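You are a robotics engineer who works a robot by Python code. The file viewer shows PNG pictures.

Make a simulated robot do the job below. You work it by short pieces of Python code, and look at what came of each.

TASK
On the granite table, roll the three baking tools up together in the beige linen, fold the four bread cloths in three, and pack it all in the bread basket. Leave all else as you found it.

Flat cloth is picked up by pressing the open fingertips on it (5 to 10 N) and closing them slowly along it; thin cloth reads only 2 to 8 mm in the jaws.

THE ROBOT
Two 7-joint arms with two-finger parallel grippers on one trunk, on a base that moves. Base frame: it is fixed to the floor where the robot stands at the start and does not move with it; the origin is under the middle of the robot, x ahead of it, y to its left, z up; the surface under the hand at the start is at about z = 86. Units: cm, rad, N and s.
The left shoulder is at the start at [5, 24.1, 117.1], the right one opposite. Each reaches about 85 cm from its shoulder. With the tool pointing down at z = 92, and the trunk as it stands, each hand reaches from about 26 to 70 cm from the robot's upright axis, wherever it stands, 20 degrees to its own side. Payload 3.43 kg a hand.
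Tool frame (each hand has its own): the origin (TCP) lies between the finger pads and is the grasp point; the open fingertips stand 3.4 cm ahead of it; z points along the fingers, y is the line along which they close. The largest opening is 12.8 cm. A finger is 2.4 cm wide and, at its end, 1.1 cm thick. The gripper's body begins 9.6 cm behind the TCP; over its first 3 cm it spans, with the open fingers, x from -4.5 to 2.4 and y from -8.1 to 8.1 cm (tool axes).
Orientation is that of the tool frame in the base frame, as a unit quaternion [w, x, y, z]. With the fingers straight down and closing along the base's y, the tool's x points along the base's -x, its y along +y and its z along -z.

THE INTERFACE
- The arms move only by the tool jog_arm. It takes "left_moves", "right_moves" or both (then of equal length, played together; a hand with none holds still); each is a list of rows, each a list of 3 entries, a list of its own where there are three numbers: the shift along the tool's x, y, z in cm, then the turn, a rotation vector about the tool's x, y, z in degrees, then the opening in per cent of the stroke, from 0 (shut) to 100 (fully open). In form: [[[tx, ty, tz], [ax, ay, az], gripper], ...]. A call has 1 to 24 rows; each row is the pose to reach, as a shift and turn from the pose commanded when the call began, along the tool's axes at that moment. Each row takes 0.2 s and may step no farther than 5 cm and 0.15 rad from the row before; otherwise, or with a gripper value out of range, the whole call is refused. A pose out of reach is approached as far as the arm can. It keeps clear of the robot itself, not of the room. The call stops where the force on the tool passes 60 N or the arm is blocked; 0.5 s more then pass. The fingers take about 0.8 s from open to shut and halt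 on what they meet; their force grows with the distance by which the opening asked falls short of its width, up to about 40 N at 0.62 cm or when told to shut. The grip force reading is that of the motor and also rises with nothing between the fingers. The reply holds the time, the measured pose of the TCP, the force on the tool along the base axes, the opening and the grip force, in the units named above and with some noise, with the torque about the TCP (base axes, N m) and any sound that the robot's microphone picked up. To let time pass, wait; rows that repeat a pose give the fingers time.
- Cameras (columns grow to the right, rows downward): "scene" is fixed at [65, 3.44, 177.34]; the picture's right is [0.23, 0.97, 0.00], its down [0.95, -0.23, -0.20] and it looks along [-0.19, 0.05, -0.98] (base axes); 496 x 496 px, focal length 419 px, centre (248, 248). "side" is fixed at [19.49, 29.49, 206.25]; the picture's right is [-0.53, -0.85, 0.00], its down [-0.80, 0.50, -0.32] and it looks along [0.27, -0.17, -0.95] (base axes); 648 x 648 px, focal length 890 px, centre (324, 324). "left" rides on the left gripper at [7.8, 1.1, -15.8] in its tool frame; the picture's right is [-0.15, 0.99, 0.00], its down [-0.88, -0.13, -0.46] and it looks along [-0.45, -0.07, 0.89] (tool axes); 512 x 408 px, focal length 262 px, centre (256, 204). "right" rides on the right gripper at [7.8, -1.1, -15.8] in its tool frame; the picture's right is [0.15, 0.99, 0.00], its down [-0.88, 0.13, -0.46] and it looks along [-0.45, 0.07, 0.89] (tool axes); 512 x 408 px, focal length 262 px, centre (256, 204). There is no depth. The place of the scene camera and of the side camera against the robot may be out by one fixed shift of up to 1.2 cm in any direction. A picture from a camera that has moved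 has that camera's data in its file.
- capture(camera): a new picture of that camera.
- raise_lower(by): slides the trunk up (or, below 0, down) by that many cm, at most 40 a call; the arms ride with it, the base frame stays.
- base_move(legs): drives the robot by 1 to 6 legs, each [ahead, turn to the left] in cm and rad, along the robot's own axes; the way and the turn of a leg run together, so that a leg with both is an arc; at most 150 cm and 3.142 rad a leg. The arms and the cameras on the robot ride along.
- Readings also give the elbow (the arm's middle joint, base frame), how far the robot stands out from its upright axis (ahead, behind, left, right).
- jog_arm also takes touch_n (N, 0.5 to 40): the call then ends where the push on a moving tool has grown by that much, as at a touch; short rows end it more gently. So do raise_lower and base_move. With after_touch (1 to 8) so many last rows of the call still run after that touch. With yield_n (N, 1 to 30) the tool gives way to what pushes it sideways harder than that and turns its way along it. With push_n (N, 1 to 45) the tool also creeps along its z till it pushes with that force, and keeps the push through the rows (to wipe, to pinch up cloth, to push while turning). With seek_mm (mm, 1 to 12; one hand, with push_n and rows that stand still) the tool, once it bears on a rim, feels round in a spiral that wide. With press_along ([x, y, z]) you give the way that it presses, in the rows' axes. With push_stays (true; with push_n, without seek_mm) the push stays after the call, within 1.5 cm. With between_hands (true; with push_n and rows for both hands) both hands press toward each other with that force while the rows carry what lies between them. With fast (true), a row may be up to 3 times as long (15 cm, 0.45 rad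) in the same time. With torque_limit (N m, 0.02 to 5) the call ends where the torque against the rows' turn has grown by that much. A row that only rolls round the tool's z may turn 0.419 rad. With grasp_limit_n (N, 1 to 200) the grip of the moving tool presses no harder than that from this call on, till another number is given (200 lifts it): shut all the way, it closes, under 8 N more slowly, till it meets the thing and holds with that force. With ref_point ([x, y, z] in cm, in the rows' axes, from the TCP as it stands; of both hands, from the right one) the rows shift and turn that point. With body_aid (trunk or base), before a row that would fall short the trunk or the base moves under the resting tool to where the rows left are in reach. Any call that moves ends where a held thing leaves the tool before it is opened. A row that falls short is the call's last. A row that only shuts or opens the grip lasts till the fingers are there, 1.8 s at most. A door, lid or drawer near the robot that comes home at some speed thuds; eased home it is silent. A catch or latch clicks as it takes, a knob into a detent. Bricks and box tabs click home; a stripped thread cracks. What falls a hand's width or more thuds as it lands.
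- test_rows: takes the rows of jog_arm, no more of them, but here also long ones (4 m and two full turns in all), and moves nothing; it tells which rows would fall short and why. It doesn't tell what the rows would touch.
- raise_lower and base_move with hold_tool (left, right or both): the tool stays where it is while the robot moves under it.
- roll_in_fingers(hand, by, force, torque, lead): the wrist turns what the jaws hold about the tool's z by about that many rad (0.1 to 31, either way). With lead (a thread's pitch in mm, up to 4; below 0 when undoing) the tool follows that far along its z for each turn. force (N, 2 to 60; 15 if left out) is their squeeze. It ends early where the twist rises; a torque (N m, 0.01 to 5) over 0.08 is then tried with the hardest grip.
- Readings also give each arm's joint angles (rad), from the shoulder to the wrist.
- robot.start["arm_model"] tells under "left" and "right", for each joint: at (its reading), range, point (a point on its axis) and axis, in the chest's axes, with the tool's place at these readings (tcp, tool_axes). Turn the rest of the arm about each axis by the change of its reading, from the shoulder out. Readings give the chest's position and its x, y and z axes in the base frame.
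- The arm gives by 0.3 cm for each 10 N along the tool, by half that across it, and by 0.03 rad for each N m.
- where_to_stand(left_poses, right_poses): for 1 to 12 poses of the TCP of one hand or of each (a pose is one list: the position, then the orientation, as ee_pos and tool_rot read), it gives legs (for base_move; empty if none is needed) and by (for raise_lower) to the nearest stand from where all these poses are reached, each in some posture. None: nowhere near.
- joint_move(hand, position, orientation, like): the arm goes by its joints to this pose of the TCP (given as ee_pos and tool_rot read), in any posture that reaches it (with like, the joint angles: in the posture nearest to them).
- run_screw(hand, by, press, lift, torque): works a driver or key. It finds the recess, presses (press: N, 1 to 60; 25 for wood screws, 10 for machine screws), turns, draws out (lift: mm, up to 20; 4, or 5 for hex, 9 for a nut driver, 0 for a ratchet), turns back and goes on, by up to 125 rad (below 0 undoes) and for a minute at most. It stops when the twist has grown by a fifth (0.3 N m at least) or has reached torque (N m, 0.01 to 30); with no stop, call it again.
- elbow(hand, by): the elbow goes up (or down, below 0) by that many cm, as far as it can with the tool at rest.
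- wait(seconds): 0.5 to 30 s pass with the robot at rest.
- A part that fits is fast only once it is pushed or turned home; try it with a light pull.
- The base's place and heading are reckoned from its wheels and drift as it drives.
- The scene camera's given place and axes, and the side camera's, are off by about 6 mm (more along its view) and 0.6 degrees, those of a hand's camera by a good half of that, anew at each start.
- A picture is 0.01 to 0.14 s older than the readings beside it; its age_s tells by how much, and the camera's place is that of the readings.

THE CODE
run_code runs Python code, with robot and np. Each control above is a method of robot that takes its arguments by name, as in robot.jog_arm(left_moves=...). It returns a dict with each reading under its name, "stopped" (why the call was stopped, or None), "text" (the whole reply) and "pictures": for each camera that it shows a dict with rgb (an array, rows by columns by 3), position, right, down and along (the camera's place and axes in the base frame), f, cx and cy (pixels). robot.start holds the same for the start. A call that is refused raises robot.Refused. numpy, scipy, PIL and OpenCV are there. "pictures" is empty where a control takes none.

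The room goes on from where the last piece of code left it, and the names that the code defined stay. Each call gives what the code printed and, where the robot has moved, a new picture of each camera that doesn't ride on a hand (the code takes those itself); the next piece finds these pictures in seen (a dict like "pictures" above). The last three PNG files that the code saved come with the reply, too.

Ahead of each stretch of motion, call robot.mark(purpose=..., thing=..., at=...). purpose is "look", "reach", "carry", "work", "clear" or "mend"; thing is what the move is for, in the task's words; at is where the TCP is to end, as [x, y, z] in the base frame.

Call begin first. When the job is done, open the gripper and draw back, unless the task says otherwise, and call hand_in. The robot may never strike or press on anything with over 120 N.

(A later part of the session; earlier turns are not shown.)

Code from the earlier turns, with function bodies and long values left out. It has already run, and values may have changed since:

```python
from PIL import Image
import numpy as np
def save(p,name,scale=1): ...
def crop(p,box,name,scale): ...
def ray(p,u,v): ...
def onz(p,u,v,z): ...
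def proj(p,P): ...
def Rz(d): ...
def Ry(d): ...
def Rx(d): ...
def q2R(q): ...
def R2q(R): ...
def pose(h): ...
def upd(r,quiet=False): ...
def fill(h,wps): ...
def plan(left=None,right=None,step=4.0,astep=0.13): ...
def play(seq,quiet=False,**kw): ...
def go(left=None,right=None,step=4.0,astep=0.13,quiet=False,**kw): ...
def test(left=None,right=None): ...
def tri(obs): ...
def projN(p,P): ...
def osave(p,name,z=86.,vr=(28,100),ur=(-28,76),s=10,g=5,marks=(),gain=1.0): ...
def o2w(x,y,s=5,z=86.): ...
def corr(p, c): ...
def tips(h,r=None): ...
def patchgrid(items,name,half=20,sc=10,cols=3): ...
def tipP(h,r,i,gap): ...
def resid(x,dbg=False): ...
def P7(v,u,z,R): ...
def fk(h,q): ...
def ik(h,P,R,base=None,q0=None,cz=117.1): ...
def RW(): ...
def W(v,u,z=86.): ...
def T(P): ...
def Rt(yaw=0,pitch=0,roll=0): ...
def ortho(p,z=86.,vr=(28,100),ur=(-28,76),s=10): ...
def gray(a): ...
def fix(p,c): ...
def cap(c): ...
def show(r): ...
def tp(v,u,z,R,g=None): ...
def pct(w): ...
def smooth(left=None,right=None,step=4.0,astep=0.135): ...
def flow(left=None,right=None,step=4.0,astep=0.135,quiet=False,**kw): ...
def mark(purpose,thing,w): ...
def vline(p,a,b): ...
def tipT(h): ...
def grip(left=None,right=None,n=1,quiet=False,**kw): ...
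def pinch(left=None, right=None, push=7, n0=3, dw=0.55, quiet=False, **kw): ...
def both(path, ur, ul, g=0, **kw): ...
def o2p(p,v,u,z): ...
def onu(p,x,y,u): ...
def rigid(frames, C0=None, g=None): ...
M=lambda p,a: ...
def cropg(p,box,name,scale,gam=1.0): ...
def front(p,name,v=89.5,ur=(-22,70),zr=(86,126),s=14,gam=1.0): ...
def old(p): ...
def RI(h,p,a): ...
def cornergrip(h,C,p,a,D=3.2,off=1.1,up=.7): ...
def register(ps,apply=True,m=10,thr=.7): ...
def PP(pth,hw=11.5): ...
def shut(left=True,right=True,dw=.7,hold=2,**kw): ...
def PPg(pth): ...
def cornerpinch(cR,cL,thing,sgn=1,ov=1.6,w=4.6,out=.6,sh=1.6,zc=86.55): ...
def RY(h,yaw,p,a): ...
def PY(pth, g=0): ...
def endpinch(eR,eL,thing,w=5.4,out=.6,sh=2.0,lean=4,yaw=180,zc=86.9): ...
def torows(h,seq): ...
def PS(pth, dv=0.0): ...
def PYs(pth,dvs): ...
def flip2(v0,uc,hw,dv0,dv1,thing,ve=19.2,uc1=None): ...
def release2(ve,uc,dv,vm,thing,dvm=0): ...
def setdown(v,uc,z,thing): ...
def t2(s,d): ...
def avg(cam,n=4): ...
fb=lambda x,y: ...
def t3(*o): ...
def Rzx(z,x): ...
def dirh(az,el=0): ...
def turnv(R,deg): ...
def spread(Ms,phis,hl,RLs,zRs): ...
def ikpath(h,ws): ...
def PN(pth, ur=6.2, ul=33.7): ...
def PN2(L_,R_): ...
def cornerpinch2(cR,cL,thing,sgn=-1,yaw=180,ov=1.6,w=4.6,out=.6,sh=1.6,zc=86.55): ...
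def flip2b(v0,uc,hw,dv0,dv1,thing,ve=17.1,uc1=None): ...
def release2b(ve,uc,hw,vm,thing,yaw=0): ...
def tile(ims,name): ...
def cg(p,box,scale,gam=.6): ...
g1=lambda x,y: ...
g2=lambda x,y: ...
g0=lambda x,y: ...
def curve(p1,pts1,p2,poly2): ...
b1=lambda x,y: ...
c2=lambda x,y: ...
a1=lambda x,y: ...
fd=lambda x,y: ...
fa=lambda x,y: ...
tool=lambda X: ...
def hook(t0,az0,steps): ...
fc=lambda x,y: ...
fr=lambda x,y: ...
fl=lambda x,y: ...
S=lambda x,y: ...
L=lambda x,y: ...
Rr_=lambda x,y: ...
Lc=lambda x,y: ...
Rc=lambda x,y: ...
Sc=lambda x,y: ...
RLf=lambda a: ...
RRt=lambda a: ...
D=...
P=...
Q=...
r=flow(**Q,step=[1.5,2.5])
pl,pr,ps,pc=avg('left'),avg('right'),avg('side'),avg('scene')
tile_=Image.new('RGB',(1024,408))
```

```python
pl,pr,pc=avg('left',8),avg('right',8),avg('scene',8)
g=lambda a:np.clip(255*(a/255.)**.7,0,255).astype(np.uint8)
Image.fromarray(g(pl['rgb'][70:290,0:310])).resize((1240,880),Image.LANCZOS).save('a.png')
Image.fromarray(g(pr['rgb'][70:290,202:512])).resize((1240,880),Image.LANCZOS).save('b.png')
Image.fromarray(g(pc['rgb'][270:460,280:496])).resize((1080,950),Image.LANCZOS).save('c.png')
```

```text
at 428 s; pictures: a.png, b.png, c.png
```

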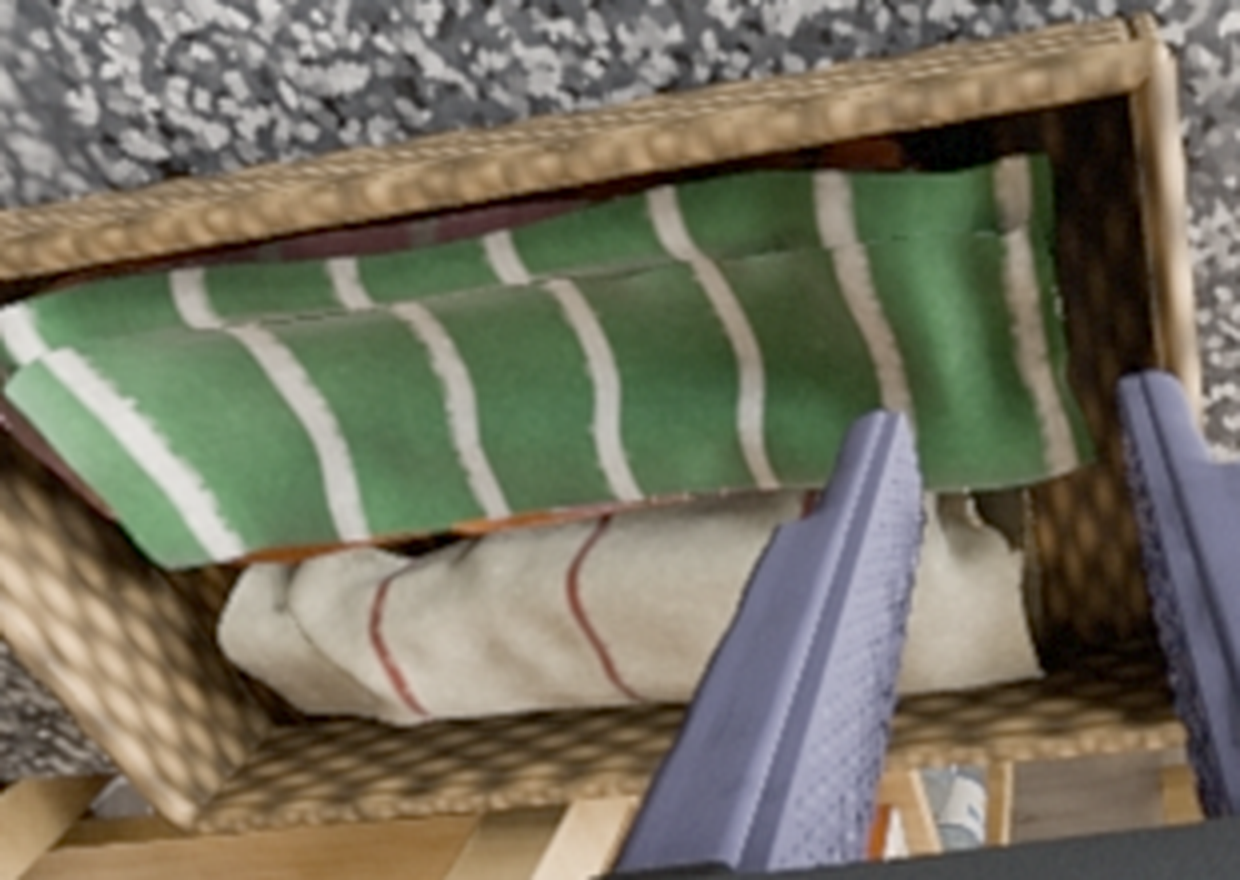

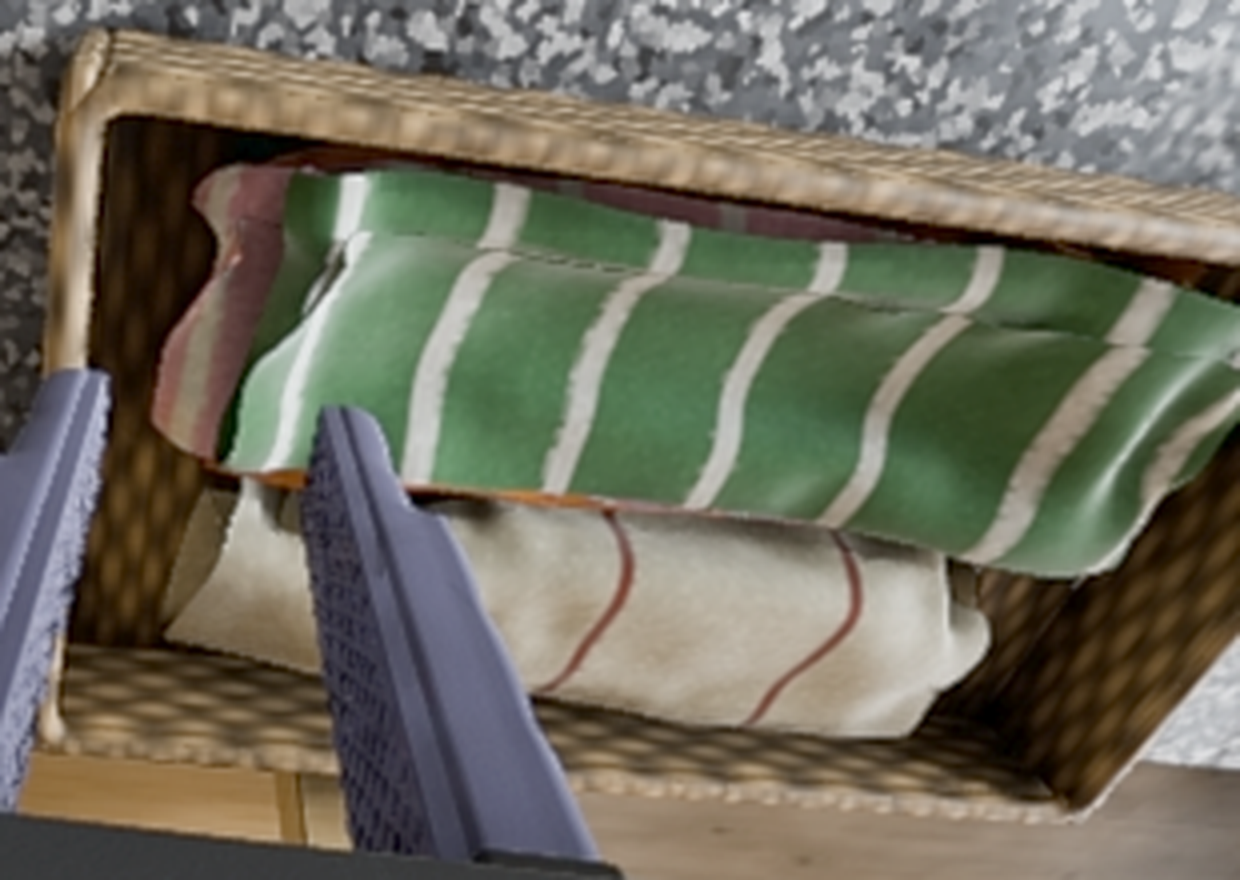

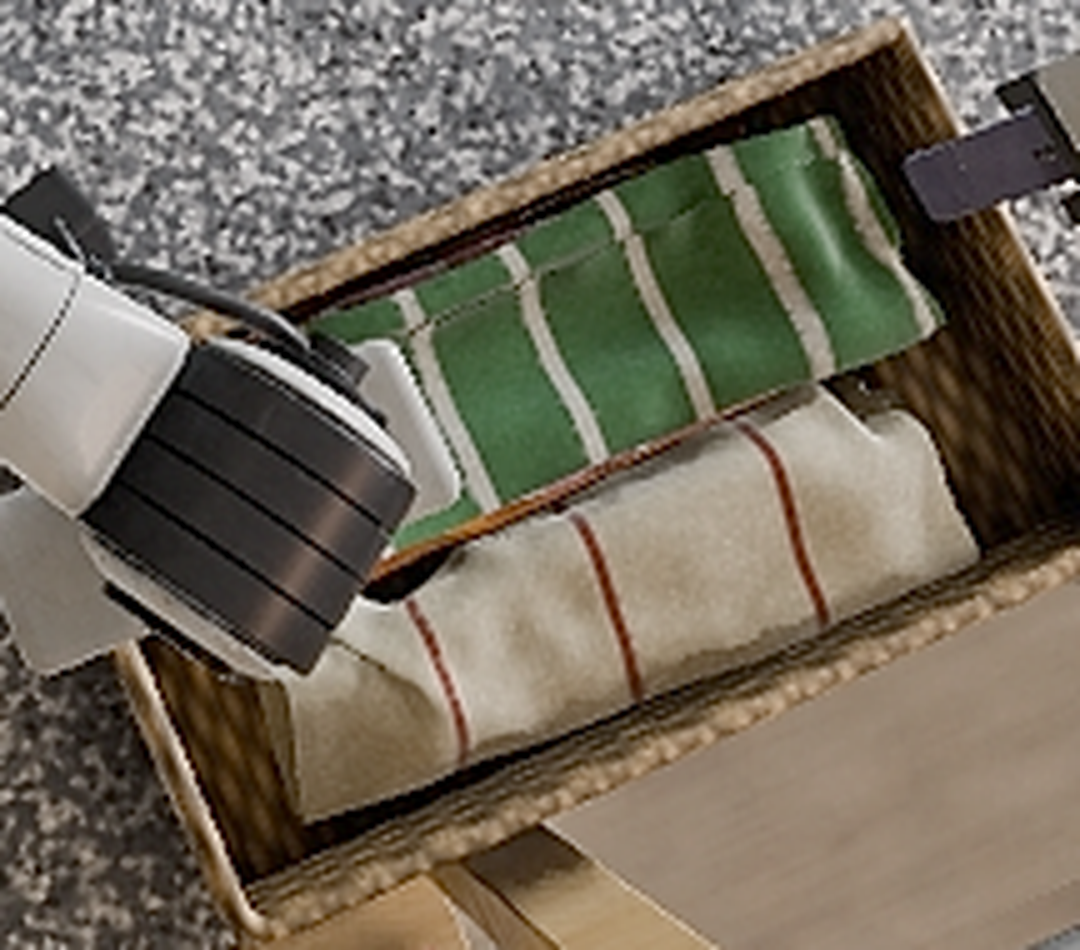

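```python
Q={'left':[tp(68,36,103.5,RY('left',0,5,2),pct(7)),tp(54,42,105,RY('left',0,4,0),100)],'right':[tp(68,1,103.5,RY('right',0,5,2),pct(7)),tp(54,0,105,RY('right',0,4,0),100)]}
r=test(**Q)
if 'every row' in r['text']:
    mark('clear','bread basket',Q['right'][-1]); r=flow(**Q,step=[3,3.5])
    ps,pc=avg('side',6),avg('scene',6)
    osave(ps,'a.png',90.5,s=22,vr=(66,94),ur=(-4,40),gain=1.3); osave(pc,'b.png',90.5,s=22,vr=(66,94),ur=(-4,40),gain=1.3)
    s0=robot.start['pictures']; tl=Image.new('RGB',(648+648,648)); tl.paste(Image.fromarray(s0['side']['rgb']),(0,0)); tl.paste(Image.fromarray(s0['scene']['rgb']).resize((648,648)),(648,0)); tl.save('c.png')
```

```text
every row is in reach
t=430.1 stopped=None chest=[ 12.6  23.4 123. ]
 left: vuz=[ 53.6   41.94 108.34] tip=[ 53.85  41.95 104.95] z=[ 0.08  0.   -1.  ] y=[-0.  1.  0.] F=[ 1.7 -0.6  0.3] w=12.76 gf=0.1 j=[1.87, 0.83, -1.63, 2.03, -1.39, 1.61, -1.94] el=[ 39.  69. 130.]
 right: vuz=[5.3720e+01 5.0000e-02 1.0842e+02] tip=[5.3980e+01 4.0000e-02 1.0503e+02] z=[ 0.08 -0.   -1.  ] y=[-0.  1. -0.] F=[ 0.4 -1.1  0.8] w=12.79 gf=0.0 j=[1.74, 0.96, -1.47, 2.03, -1.44, 1.71, -2.06] el=[ 37. -25. 126.]
  >> left joints allow a turn about the tool's z of: [1.047, -5.236] | right joints allow a turn about the tool's z of: [5.061, -0.873]
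at 430 s; pictures: scene, side, a.png, b.png, c.png
```

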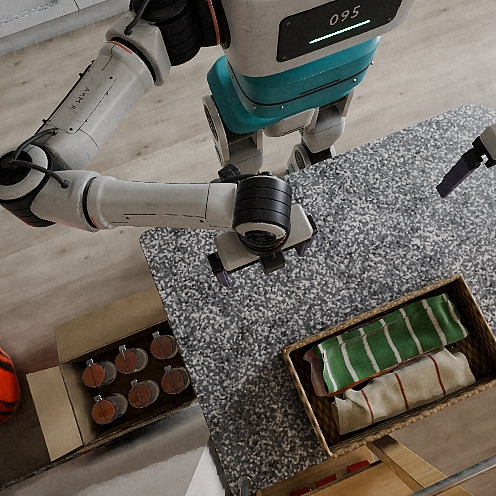

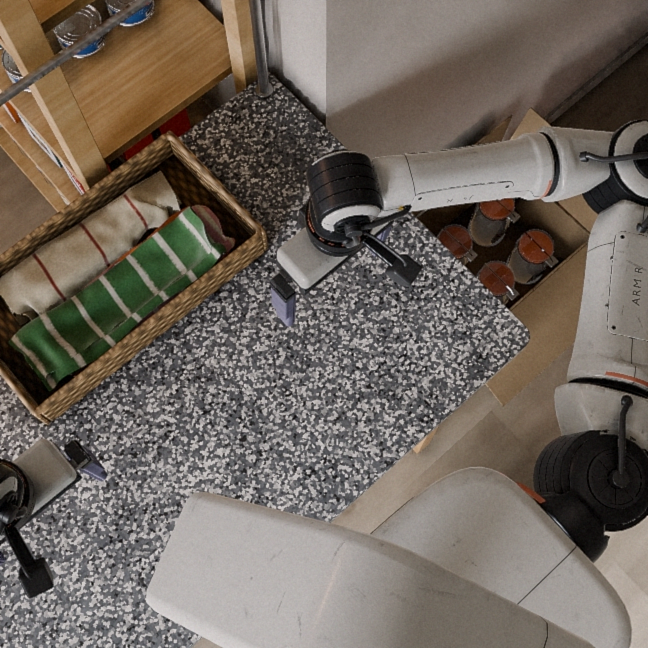

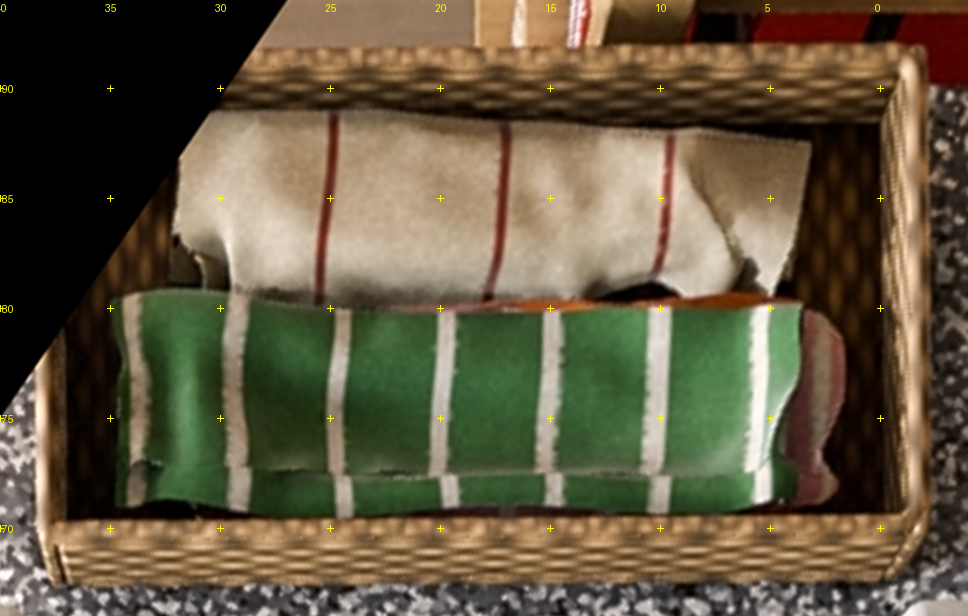

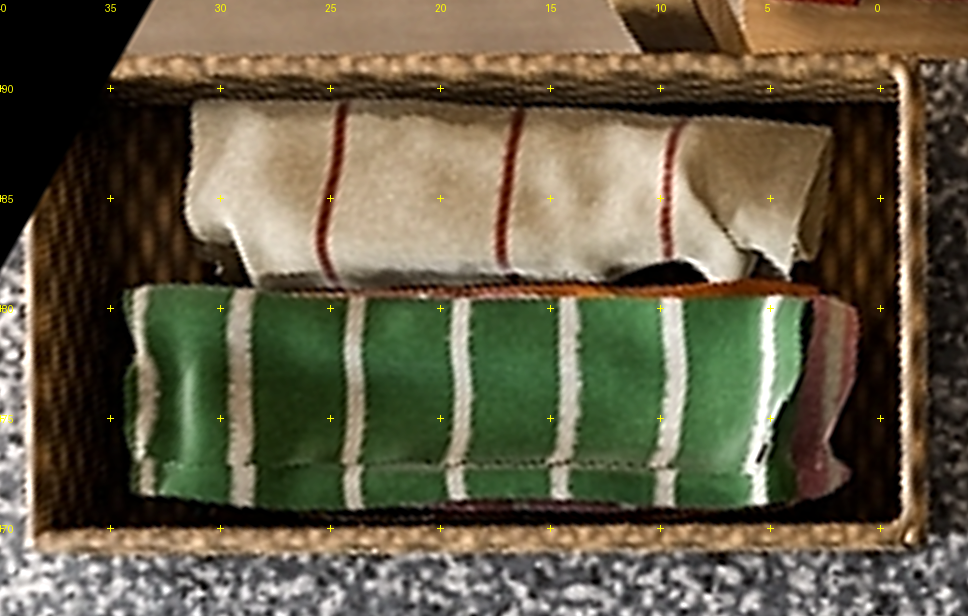

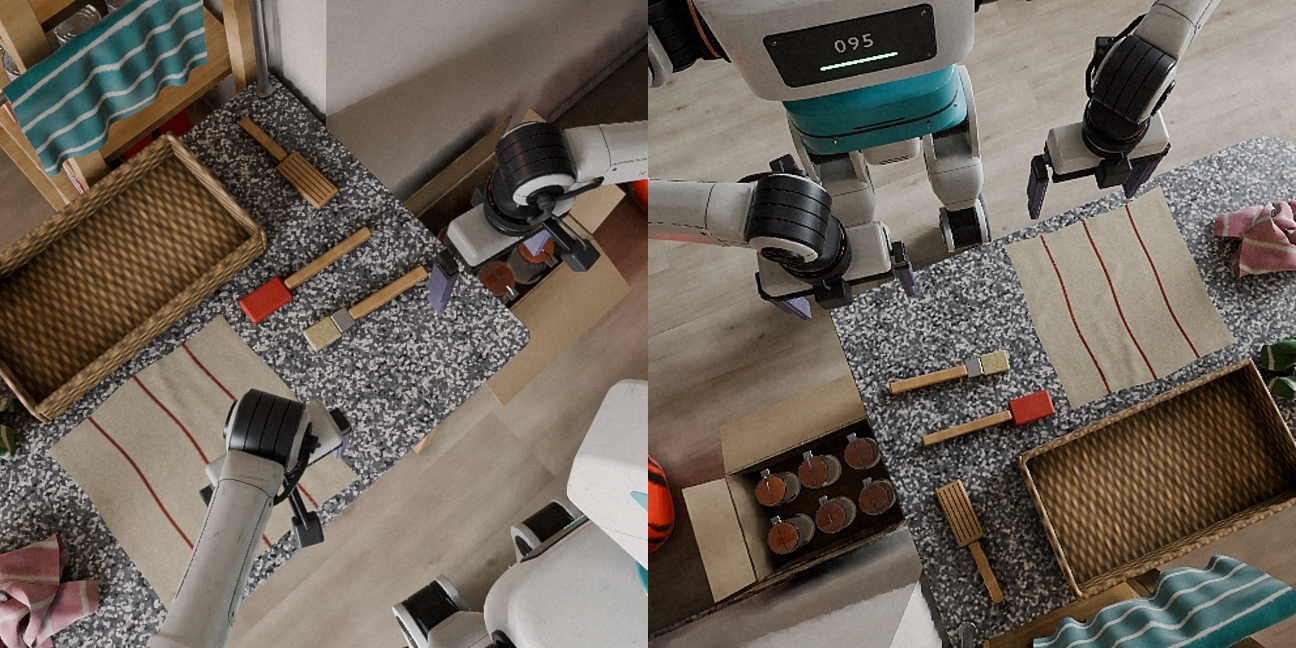

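Request:
hand_in()

```text
Handed in.
```

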